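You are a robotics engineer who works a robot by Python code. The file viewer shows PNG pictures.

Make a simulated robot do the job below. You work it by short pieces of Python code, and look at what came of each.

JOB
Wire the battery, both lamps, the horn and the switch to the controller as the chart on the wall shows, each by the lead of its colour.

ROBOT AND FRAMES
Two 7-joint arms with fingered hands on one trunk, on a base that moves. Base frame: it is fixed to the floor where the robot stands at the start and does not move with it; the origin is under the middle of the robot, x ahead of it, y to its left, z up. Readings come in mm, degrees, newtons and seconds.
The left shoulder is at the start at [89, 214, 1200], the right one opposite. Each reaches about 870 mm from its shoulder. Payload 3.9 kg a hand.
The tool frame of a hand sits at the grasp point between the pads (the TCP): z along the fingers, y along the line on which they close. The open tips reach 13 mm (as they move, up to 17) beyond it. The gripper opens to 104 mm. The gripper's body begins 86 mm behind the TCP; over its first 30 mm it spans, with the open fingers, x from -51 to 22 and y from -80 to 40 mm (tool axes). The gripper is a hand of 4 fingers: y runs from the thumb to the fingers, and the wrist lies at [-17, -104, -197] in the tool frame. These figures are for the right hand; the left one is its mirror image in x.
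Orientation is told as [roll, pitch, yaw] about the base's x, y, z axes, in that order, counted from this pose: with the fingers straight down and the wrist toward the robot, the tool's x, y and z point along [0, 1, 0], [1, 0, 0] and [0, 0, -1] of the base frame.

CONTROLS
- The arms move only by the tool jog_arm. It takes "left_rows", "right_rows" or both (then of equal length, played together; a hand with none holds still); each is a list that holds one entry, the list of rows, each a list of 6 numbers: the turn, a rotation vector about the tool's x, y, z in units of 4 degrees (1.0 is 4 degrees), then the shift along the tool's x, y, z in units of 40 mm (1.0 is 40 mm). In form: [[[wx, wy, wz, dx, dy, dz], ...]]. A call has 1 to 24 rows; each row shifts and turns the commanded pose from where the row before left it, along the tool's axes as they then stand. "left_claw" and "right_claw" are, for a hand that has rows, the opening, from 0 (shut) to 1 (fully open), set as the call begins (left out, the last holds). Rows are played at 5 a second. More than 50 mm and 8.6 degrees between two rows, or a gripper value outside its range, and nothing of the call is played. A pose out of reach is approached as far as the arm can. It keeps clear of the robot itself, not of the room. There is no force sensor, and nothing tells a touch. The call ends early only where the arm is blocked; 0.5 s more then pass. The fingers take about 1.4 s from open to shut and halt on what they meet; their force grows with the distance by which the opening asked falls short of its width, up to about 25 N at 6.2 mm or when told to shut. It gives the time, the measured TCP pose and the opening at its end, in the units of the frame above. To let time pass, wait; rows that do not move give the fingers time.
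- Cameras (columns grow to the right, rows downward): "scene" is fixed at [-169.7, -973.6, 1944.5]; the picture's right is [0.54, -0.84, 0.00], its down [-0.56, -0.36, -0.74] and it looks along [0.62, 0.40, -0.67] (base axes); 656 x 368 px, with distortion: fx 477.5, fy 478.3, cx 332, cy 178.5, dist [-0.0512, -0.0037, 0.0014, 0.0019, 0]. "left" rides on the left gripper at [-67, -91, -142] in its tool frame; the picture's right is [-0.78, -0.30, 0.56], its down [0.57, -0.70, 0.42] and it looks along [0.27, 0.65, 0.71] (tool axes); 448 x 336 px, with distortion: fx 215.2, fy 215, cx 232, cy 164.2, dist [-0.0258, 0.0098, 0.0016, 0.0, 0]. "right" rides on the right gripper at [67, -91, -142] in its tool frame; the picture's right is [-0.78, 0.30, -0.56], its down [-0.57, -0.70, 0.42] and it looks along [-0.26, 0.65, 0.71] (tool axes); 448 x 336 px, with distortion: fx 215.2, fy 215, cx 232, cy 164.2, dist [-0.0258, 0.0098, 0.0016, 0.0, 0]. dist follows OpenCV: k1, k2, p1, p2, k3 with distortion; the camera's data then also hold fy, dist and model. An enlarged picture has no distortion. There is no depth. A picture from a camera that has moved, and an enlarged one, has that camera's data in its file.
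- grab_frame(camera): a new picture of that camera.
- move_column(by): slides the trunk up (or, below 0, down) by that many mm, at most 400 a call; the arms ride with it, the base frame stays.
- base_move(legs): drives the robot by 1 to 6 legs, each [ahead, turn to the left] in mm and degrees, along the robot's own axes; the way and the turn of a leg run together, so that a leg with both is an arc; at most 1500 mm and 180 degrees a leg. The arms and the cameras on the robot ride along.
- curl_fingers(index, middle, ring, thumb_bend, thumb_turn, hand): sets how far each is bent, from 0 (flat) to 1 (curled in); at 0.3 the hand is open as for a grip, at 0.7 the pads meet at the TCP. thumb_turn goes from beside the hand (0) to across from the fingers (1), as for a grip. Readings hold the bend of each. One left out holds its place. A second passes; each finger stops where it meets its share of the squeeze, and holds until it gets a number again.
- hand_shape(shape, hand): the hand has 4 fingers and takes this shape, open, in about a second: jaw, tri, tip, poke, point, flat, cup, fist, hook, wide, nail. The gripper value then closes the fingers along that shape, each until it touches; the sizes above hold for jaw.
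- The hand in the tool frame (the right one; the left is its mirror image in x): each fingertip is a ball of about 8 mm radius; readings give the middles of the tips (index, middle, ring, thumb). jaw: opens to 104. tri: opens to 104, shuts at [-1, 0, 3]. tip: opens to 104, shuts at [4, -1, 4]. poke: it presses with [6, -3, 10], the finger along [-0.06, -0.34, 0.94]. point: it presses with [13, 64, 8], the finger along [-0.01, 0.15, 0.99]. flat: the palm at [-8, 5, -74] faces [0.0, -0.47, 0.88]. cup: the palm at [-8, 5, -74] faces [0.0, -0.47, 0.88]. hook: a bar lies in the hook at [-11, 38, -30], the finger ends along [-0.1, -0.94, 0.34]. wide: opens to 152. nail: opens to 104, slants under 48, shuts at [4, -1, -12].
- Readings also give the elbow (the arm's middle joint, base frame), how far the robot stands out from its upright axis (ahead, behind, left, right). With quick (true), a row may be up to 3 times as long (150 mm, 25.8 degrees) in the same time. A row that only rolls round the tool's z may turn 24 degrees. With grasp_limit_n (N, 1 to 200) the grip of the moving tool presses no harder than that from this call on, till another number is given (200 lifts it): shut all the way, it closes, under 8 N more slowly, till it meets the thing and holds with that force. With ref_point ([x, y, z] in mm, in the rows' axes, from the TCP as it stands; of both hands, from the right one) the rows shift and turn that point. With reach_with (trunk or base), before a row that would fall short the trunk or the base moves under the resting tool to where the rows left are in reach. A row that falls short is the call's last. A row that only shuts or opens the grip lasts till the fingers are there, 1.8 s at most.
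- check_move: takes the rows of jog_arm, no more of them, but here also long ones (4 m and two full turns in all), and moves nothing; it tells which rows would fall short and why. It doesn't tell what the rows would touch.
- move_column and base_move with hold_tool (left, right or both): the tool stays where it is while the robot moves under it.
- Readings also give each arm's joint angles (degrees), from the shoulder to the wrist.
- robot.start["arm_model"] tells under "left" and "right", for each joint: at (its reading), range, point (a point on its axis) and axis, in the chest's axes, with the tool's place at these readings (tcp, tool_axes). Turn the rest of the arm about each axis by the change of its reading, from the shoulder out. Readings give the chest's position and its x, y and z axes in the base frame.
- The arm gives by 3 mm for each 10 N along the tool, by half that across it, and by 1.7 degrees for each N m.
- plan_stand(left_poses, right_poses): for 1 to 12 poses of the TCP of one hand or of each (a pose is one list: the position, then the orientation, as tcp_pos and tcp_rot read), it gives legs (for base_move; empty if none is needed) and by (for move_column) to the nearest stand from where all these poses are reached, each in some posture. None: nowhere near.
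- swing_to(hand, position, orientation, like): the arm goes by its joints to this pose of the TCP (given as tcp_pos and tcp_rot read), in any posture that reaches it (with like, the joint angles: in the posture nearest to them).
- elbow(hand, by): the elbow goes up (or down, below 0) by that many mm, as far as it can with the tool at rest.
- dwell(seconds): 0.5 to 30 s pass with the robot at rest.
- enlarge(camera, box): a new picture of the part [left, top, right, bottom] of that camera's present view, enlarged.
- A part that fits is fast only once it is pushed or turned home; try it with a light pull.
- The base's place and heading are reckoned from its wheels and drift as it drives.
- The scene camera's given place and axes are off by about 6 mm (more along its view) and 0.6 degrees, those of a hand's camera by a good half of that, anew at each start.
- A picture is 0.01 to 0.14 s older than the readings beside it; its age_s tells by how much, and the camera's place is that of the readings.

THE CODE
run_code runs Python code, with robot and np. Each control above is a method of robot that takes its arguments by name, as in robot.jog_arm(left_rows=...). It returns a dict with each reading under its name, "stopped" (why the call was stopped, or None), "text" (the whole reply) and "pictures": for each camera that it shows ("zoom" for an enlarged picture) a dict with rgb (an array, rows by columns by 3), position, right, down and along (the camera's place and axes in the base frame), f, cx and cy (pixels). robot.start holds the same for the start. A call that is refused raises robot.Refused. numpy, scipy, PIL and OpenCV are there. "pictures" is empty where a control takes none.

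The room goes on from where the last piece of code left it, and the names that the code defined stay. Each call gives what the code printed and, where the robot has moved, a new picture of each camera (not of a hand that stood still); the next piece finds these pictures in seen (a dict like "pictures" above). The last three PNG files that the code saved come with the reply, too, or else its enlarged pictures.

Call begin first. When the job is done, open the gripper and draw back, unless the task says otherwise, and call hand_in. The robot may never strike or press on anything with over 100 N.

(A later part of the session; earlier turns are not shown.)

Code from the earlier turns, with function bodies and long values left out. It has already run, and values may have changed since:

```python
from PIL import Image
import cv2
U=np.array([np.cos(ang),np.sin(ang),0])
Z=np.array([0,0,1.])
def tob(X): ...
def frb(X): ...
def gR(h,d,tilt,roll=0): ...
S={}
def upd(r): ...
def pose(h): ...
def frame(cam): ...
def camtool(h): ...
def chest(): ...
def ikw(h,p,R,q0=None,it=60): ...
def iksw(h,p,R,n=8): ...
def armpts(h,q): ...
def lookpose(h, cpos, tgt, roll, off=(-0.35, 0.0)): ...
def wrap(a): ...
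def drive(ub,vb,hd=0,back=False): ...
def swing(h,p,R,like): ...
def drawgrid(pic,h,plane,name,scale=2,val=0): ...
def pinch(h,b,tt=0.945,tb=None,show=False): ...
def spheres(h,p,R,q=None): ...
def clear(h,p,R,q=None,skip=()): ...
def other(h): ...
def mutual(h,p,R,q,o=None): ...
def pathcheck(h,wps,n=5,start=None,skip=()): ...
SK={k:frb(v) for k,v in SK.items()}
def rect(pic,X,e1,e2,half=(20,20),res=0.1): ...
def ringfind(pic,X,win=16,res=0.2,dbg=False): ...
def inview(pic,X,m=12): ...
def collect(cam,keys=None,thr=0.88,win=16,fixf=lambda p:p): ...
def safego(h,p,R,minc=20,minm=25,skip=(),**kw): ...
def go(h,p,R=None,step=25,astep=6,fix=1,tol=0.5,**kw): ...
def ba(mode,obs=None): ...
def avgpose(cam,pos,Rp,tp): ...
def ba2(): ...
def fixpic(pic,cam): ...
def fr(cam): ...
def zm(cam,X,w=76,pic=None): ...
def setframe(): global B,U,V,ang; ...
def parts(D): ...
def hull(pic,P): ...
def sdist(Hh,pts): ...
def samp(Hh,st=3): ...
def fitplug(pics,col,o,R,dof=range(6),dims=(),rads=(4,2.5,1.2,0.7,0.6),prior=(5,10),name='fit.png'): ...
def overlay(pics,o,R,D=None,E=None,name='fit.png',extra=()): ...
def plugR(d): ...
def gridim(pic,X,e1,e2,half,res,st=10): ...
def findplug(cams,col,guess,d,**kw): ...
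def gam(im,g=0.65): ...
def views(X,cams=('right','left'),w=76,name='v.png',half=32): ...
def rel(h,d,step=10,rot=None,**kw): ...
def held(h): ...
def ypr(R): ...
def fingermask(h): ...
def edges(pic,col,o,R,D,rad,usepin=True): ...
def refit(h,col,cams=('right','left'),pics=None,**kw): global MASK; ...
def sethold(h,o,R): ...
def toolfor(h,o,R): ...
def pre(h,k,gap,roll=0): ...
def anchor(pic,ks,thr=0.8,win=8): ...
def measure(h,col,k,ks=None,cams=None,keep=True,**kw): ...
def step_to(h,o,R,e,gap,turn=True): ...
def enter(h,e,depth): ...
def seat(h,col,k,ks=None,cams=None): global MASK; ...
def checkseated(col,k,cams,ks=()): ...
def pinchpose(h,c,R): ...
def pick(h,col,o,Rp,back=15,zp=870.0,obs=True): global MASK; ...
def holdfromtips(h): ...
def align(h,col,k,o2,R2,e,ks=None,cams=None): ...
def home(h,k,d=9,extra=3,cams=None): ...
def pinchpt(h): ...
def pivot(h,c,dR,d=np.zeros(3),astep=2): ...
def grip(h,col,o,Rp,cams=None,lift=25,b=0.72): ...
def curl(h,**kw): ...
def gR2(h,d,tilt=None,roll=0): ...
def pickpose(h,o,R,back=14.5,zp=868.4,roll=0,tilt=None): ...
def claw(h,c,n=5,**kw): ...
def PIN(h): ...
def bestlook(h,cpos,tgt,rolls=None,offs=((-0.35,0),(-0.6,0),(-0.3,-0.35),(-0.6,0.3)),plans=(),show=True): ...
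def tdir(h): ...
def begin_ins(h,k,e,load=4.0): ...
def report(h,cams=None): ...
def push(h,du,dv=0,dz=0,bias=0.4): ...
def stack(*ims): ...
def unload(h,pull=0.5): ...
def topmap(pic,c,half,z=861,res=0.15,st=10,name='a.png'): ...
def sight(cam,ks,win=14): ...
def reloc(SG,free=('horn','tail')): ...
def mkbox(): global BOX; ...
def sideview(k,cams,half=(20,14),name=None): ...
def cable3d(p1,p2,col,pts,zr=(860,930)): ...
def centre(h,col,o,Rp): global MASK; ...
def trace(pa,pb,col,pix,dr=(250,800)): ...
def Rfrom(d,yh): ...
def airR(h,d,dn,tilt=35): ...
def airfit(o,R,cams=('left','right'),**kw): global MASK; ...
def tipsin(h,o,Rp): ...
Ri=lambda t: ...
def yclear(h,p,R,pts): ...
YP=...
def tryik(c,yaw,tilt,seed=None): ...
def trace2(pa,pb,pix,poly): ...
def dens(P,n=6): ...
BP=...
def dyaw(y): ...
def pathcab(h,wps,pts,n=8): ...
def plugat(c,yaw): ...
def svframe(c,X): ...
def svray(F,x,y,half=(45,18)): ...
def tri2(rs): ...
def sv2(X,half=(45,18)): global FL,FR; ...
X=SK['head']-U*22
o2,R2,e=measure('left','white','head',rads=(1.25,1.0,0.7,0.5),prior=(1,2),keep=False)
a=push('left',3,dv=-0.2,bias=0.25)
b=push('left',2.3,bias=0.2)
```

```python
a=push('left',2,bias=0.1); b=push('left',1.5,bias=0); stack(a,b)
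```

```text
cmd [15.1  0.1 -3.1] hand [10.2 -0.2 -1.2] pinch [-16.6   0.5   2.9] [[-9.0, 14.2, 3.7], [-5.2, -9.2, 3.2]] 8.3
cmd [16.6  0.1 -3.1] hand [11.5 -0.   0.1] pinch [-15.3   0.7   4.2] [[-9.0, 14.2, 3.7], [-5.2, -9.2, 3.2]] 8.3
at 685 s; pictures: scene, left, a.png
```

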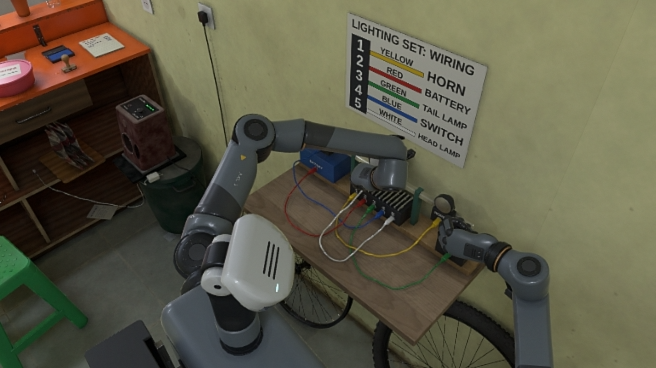

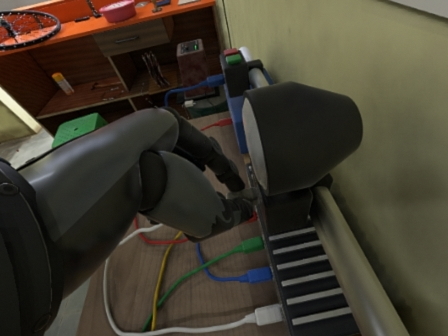

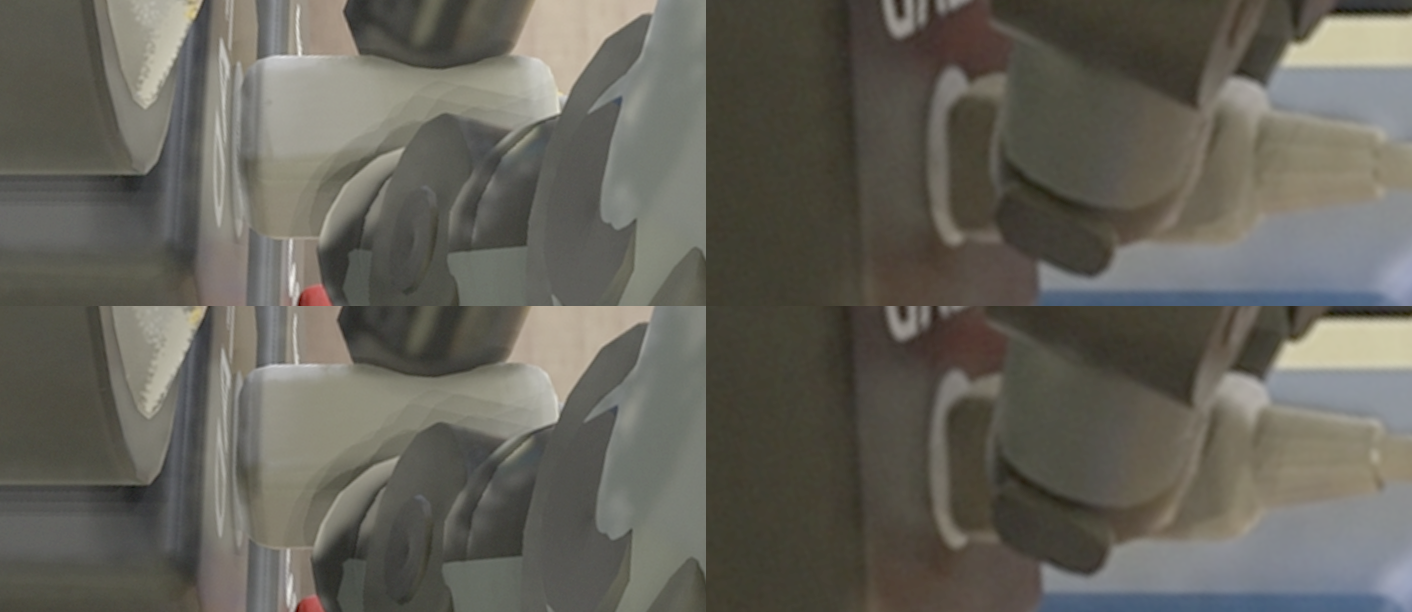

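```python
a=push('left',1.0,bias=0); unload('left'); pinch('left',0.61,tb=0.65,tt=0.94,show=True)
b=report('left')
if S['left_finger_gap']>17:
    rel('left',-20*tdir('left')-10*U,step=6); rel('left',-50*U+40*Z,step=15)
c=sideview('head',('left','right'),half=(30,13)); stack(a,b,c)
```

```text
cmd [17.6  0.1 -3.1] hand [11.6 -0.   0.2] pinch [-15.2   0.7   4.3] [[-9.0, 14.2, 3.7], [-5.2, -9.2, 3.2]] 8.3
cmd [11.1 -0.   0.2] hand [10.2 -0.9  0.7] pinch [-16.5   0.2   5.3] [[-9.0, 14.2, 3.7], [-6.1, -8.4, 2.7]] 8.3
left [0.61, 0.93, 0.95, 0.66, 0.97] [-9.5, 20.4, 3.8] [-6.8, -14.6, 3.7] 20.0
cmd [11.1 -0.   0.2] hand [10.1 -1.2 -0.6] pinch [-15.7   0.    3.7] [[-9.5, 20.4, 3.8], [-6.8, -14.6, 3.7]] 20.0
at 690 s; pictures: scene, left, a.png
```

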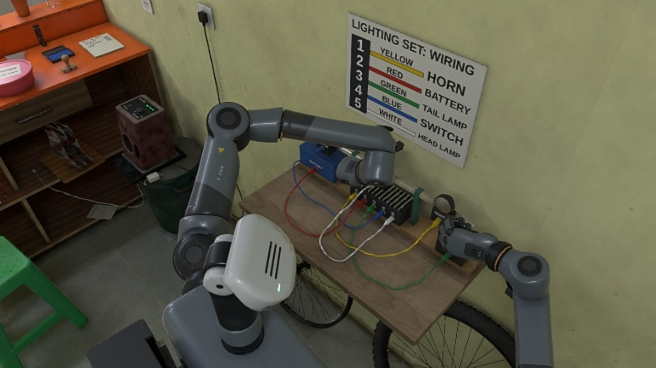

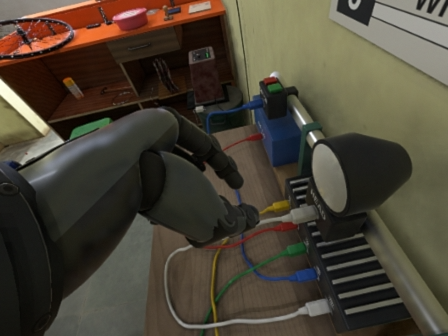

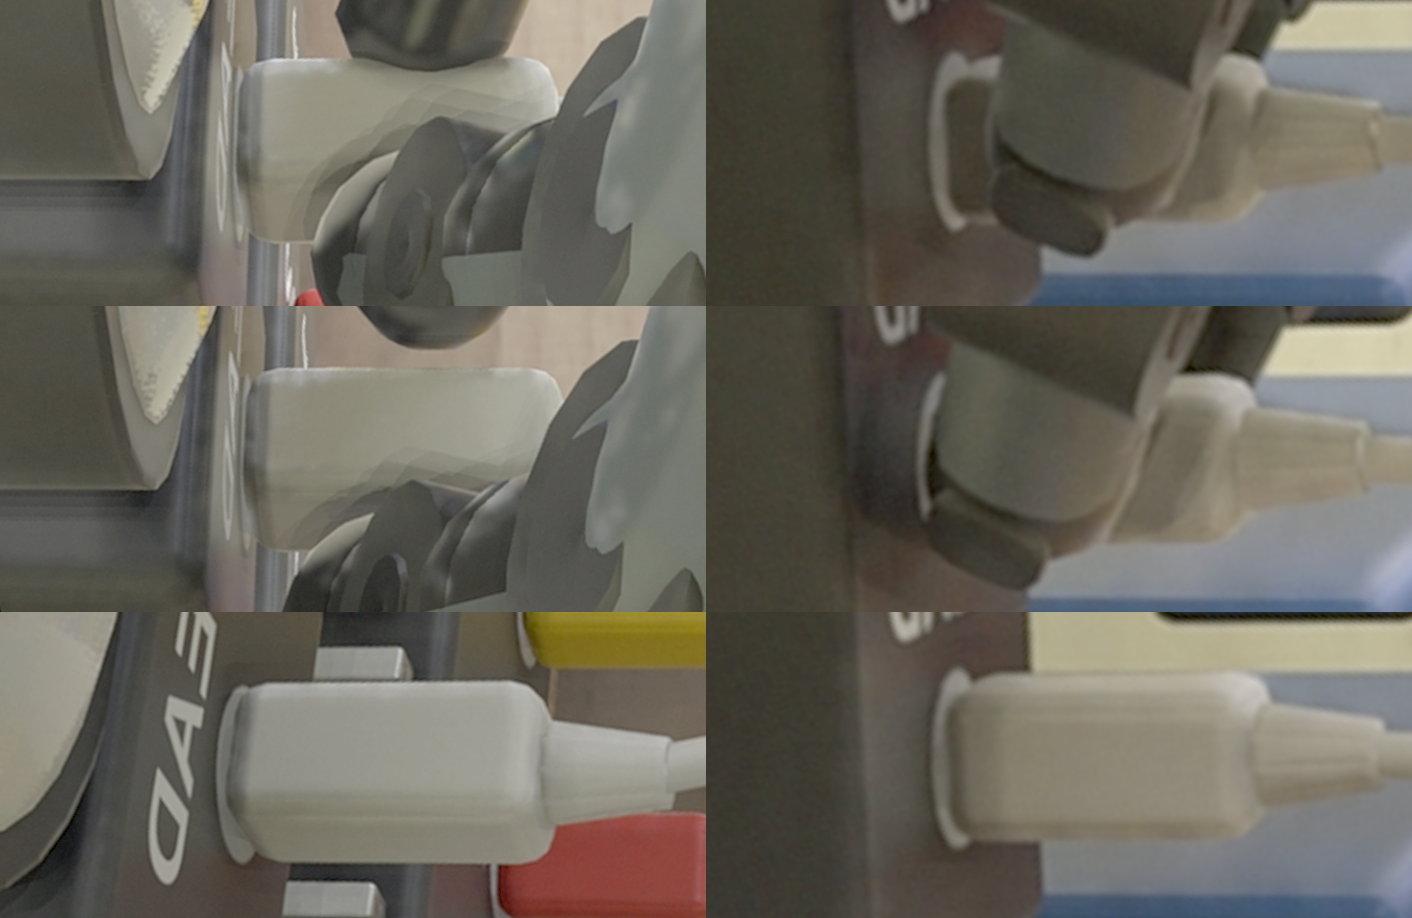

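```python
def checkall(ks,cam):
    ims=[]
    for k in ks:
        im=sideview(k,(cam,),half=(24,11)).copy(); cv2.putText(im,k+' '+cam,(5,22),cv2.FONT_HERSHEY_SIMPLEX,0.7,(255,255,0),2); ims.append(im)
    return ims
A=checkall(['c2','c3','c4','c5'],'left')+checkall(['horn','tail'],'right')
Image.fromarray(np.vstack([np.hstack(A[i:i+2]) for i in (0,2,4)])).save('b.png')
w=(pose('left')[0]+frb([0,190,15]),pose('left')[1]); print(pathcheck('left',[w]),pathcab('left',[w],BP))
go('left',*w,step=25,fix=0)
A=checkall(['c1','c2','bat','sw'],'left')
Image.fromarray(np.vstack([np.hstack(A[i:i+2]) for i in (0,2)])).save('c.png')
```

```text
[{'err': 0.0, 'marg': 17, 'clear': (63.1, 3, 0), 'mut': 149.1, 'q': array([ 101.,   97.,  -95.,   98., -117.,   92.,  -48.])}] [(76.2, 4)]
at 693 s; pictures: scene, left, b.png, c.png
```

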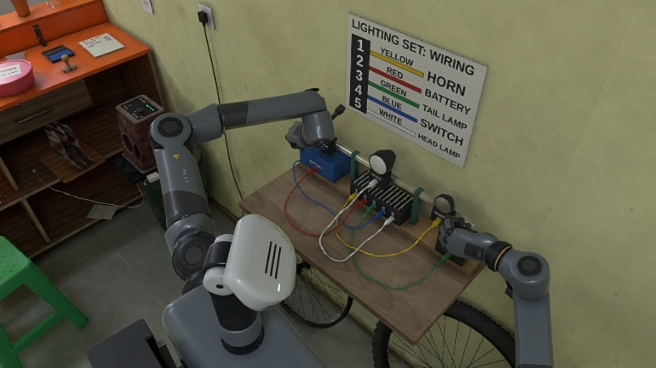

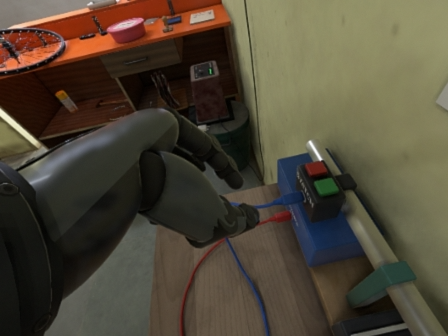

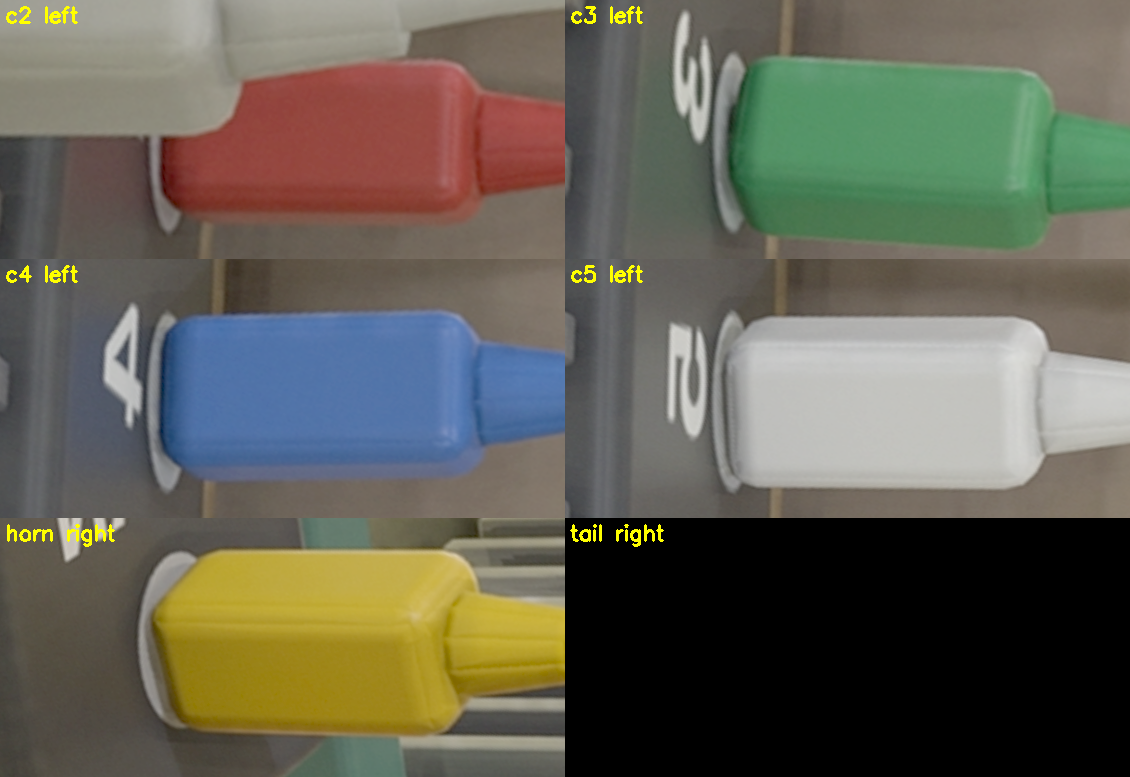

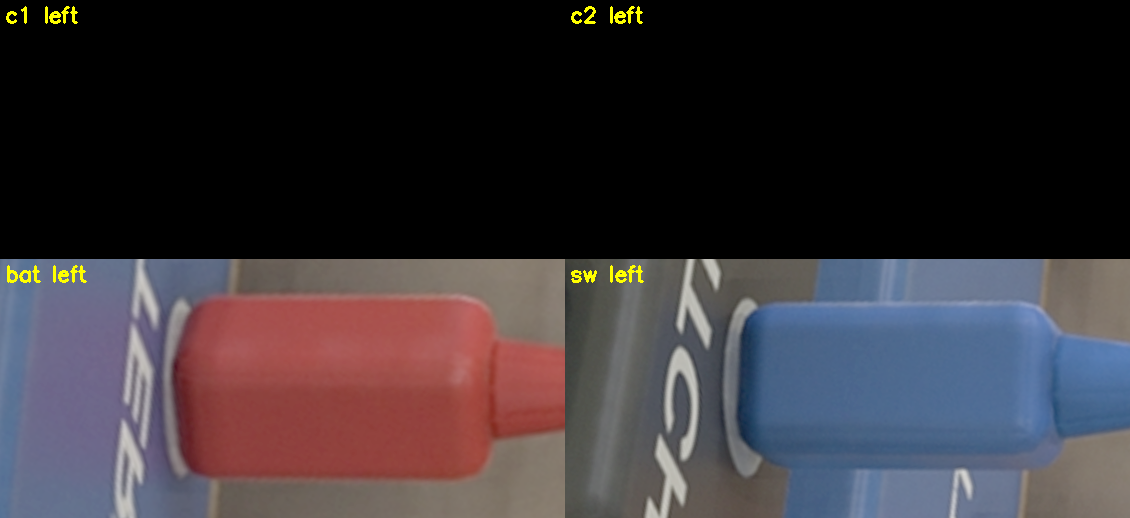

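```python
WP=dens([(835,-357,1005),(800,-357,1005),(740,-357,995),(680,-350,960),(640,-350,910)])
w1=pinchpose('left',[740,-215,1100],gR('left',U,3,-22)); w2=pinchpose('left',[765,-245,1100],gR('left',U,3,-22))
cs=pathcheck('left',[w1,w2]); print(cs,pathcab('left',[w1,w2],np.r_[WP,BP]))
if min(c['clear'][0] for c in cs)>20 and max(c['err'] for c in cs)<1:
    go('left',*w1,step=25,fix=0); go('left',*w2,step=15,fix=0); print(tob(fr('left')['position']))
    A=checkall(['c1','c2','bat','sw'],'left')
    Image.fromarray(np.vstack([np.hstack(A[i:i+2]) for i in (0,2)])).save('c.png')
```

```text
[{'err': 0.0, 'marg': 18, 'clear': (86.0, 2, 0), 'mut': 314.5, 'q': array([ 98.,  95., -89.,  81., -88.,  97., -79.])}, {'err': 0.0, 'marg': 18, 'clear': (86.4, 3, 0), 'mut': 349.8, 'q': array([101.,  88., -93.,  77., -86.,  97., -77.])}] [(79.0, 4), (105.8, 5)]
[ 814.5 -274.5 1273.2]
at 696 s; pictures: scene, left, c.png
```

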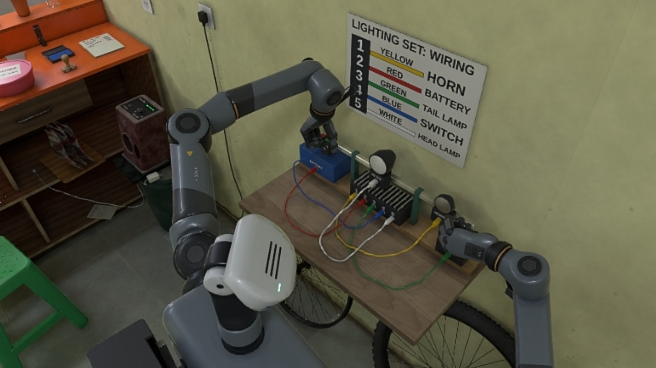

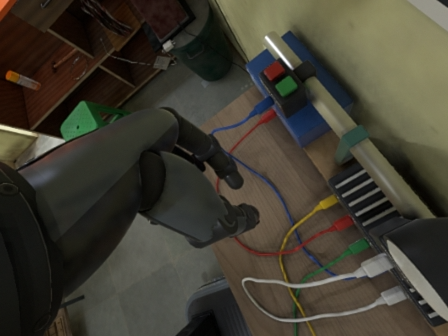

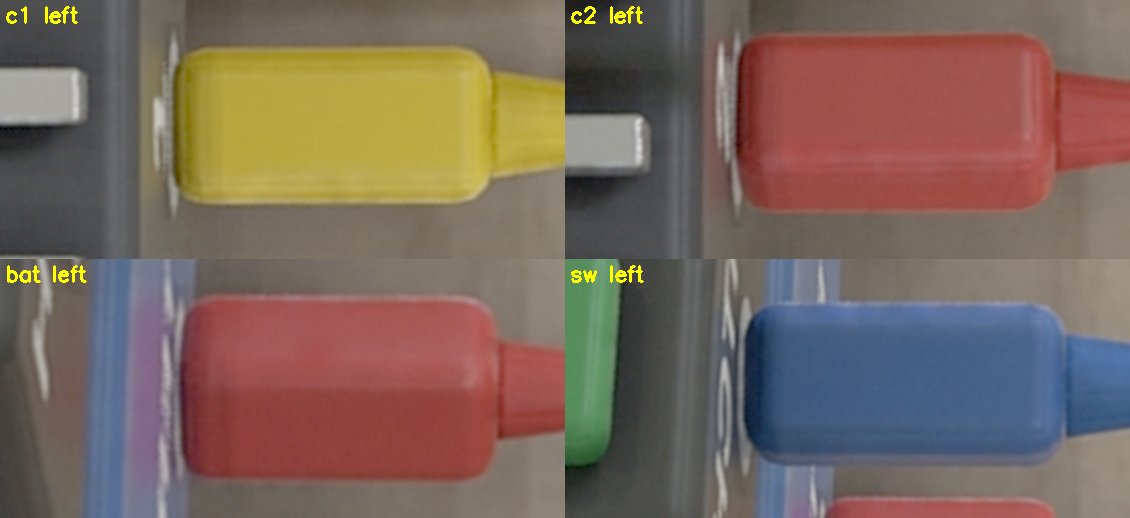

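```python
A=checkall(['c3','head'],'left')
lp=bestlook('right',frb([770,-1000,1030]),SK['tail']+frb([-15,60,30])); print(pathcheck('right',[lp])); safego('right',*lp)
A+=checkall(['tail','horn'],'right')
w3_=pinchpose('left',[765,-400,1150],gR('left',U,3,-10)); cs=pathcheck('left',[w3_]); print(cs,pathcab('left',[w3_],np.r_[WP,YP]))
if cs[0]['clear'][0]>25 and cs[0]['mut']>40: go('left',*w3_,step=20,fix=0)
A+=checkall(['c3','c4','c5','head'],'left')
Image.fromarray(np.vstack([np.hstack(A[i:i+2]) for i in (0,2,4,6)])).save('c.png')
```

```text
look right (-120, (-0.3, -0.35), 79.9, 404.7, 46, 32)
[{'err': 0.0, 'marg': 47, 'clear': (79.9, 5, 0), 'mut': 385.8, 'q': array([ 50.,  53., -43.,  58., -24.,  68.,   1.])}]
[{'err': 0.0, 'marg': 10, 'clear': (69.8, 3, 4), 'mut': 369.3, 'q': array([ 120.,   66., -107.,   76.,  -81.,  105.,  -59.])}] [(120.6, 0)]
at 700 s; pictures: scene, right, left, c.png
```

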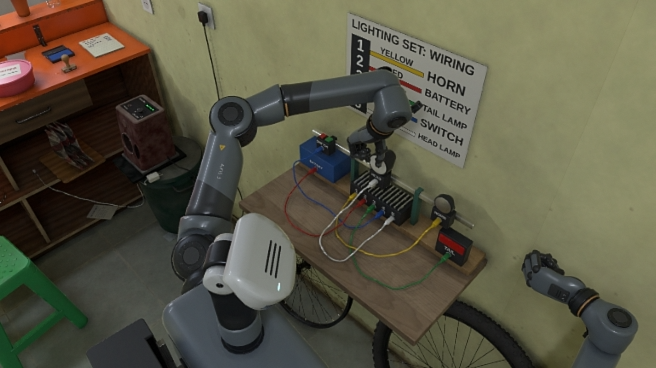

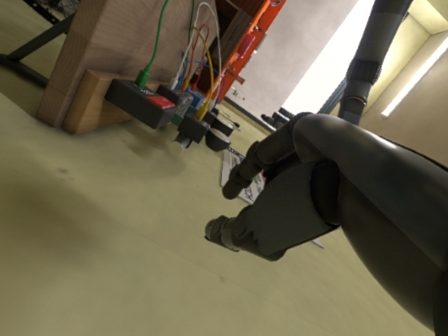

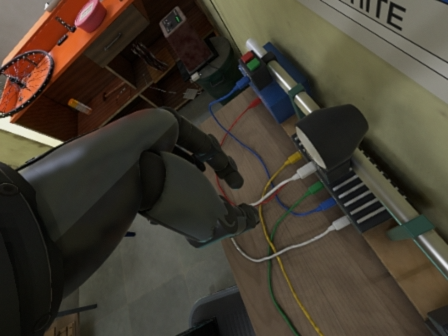

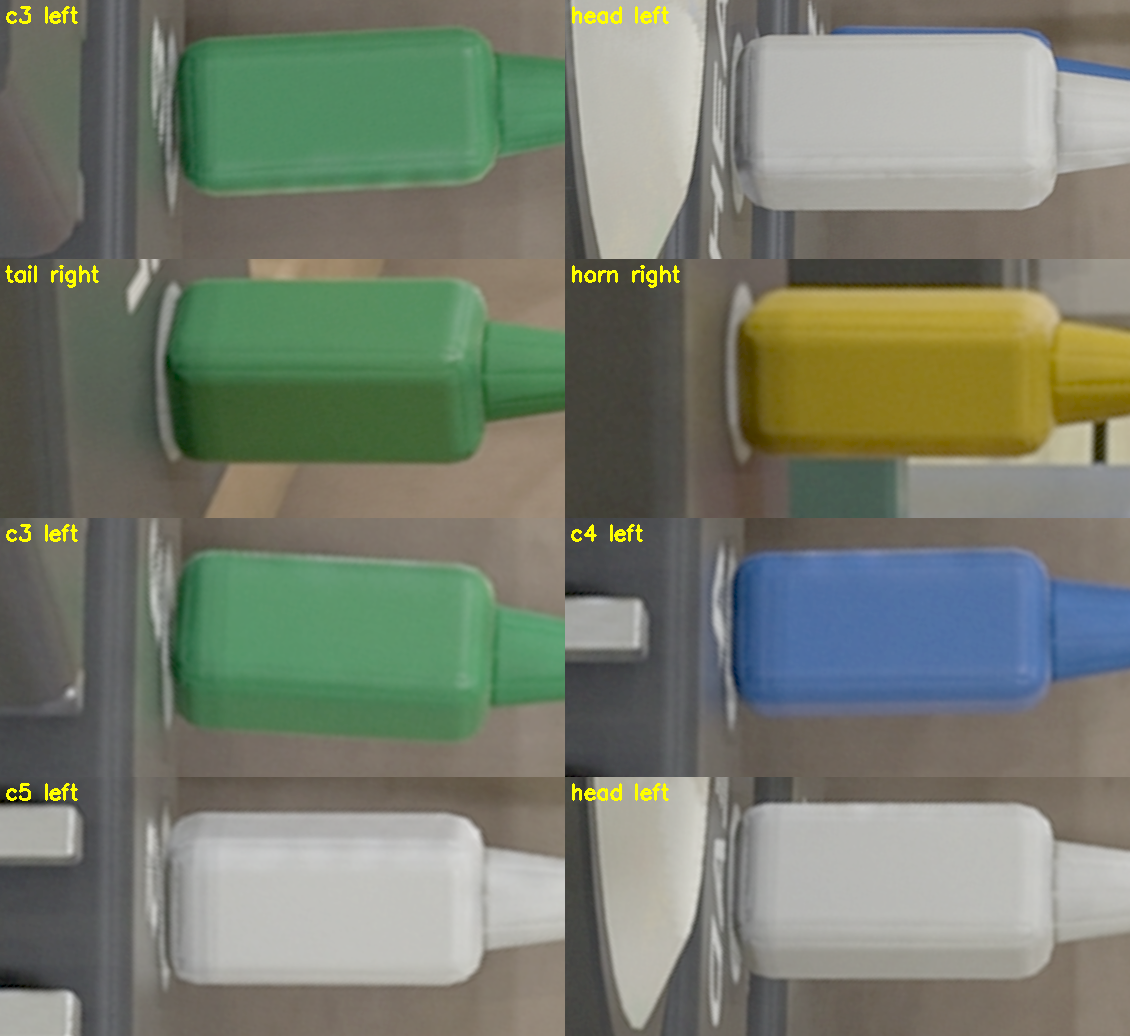

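```python
wl=pinchpose('left',[600,-150,1200],gR('left',dyaw(5),25)); wl0=(pose('left')[0]+frb([-70,60,40]),pose('left')[1])
cs=pathcheck('left',[wl0,wl]); print(cs)
go('left',*wl0,step=30,fix=0); go('left',*wl,step=30,fix=0)
wr=(pose('right')[0]+frb([-150,-80,80]),pose('right')[1]); print(pathcheck('right',[wr])); safego('right',*wr)
for h in ('left','right'):
    upd(robot.hand_shape(shape='jaw',hand=h)); upd(robot.jog_arm(**{h+'_rows':[[[0,0,0,0,0,0]]],h+'_claw':1.0}))
upd(robot.dwell(seconds=3))
print(S['left_finger_gap'],S['right_finger_gap'],tob(S['left_tcp_pos']),tob(S['right_tcp_pos']))
r=robot.enlarge(camera='scene',box=[235,110,505,330]); im=r['pictures']['zoom']['rgb']; Image.fromarray(gam(im,0.75)).resize((im.shape[1]*2,im.shape[0]*2)).save('a.png')
r=robot.enlarge(camera='scene',box=[330,0,510,175]); im=r['pictures']['zoom']['rgb']; Image.fromarray(im).save('b.png')
```

```text
[{'err': 0.0, 'marg': 3, 'clear': (94.5, 3, 4), 'mut': 385.8, 'q': array([ 128.,   83., -107.,   91.,  -84.,  112.,  -61.])}, {'err': 0.0, 'marg': 0, 'clear': (179.0, 3, 0), 'mut': 404.6, 'q': array([  90.,  130.,  -63.,  120., -103.,  102.,  -67.])}]
[{'err': 0.0, 'marg': 47, 'clear': (110.4, 5, 0), 'mut': 417.7, 'q': array([ 21.,  82., -19.,  91., -12.,  68.,   6.])}]
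102.4 93.6 [ 591.  -148.5 1200.9] [ 688.4 -921.8 1162.7]
at 712 s; pictures: scene, right, left, a.png, b.png
```

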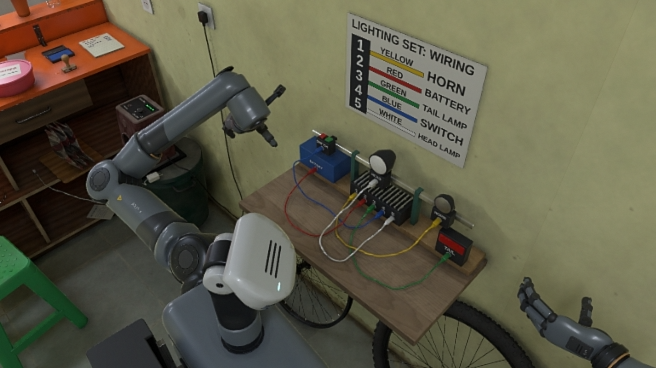

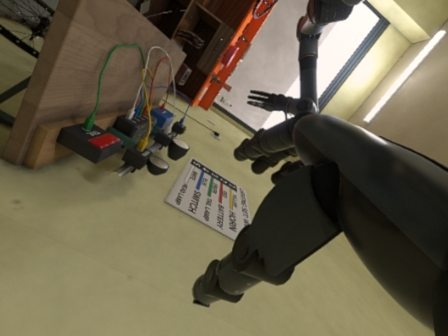

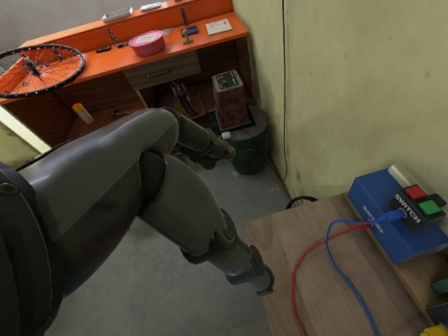

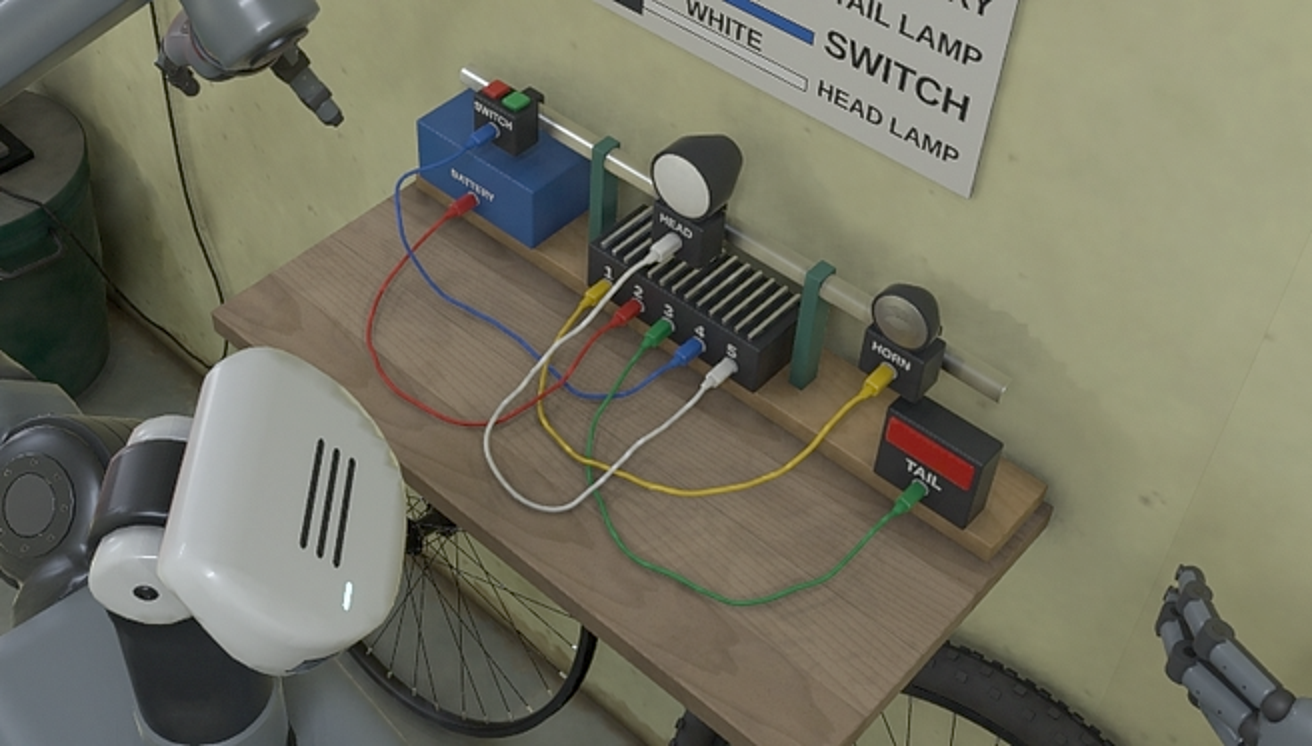

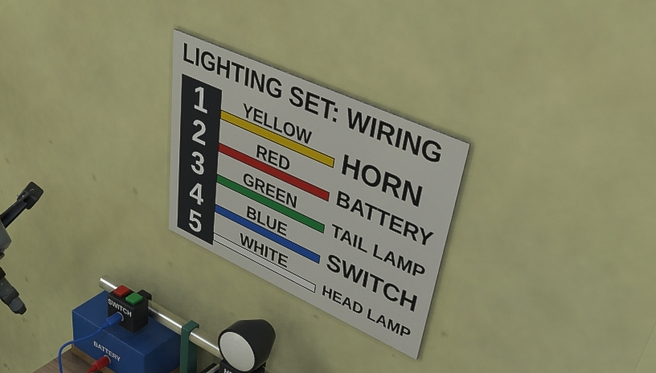

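Request:
hand_in()

```text
Handed in.
```

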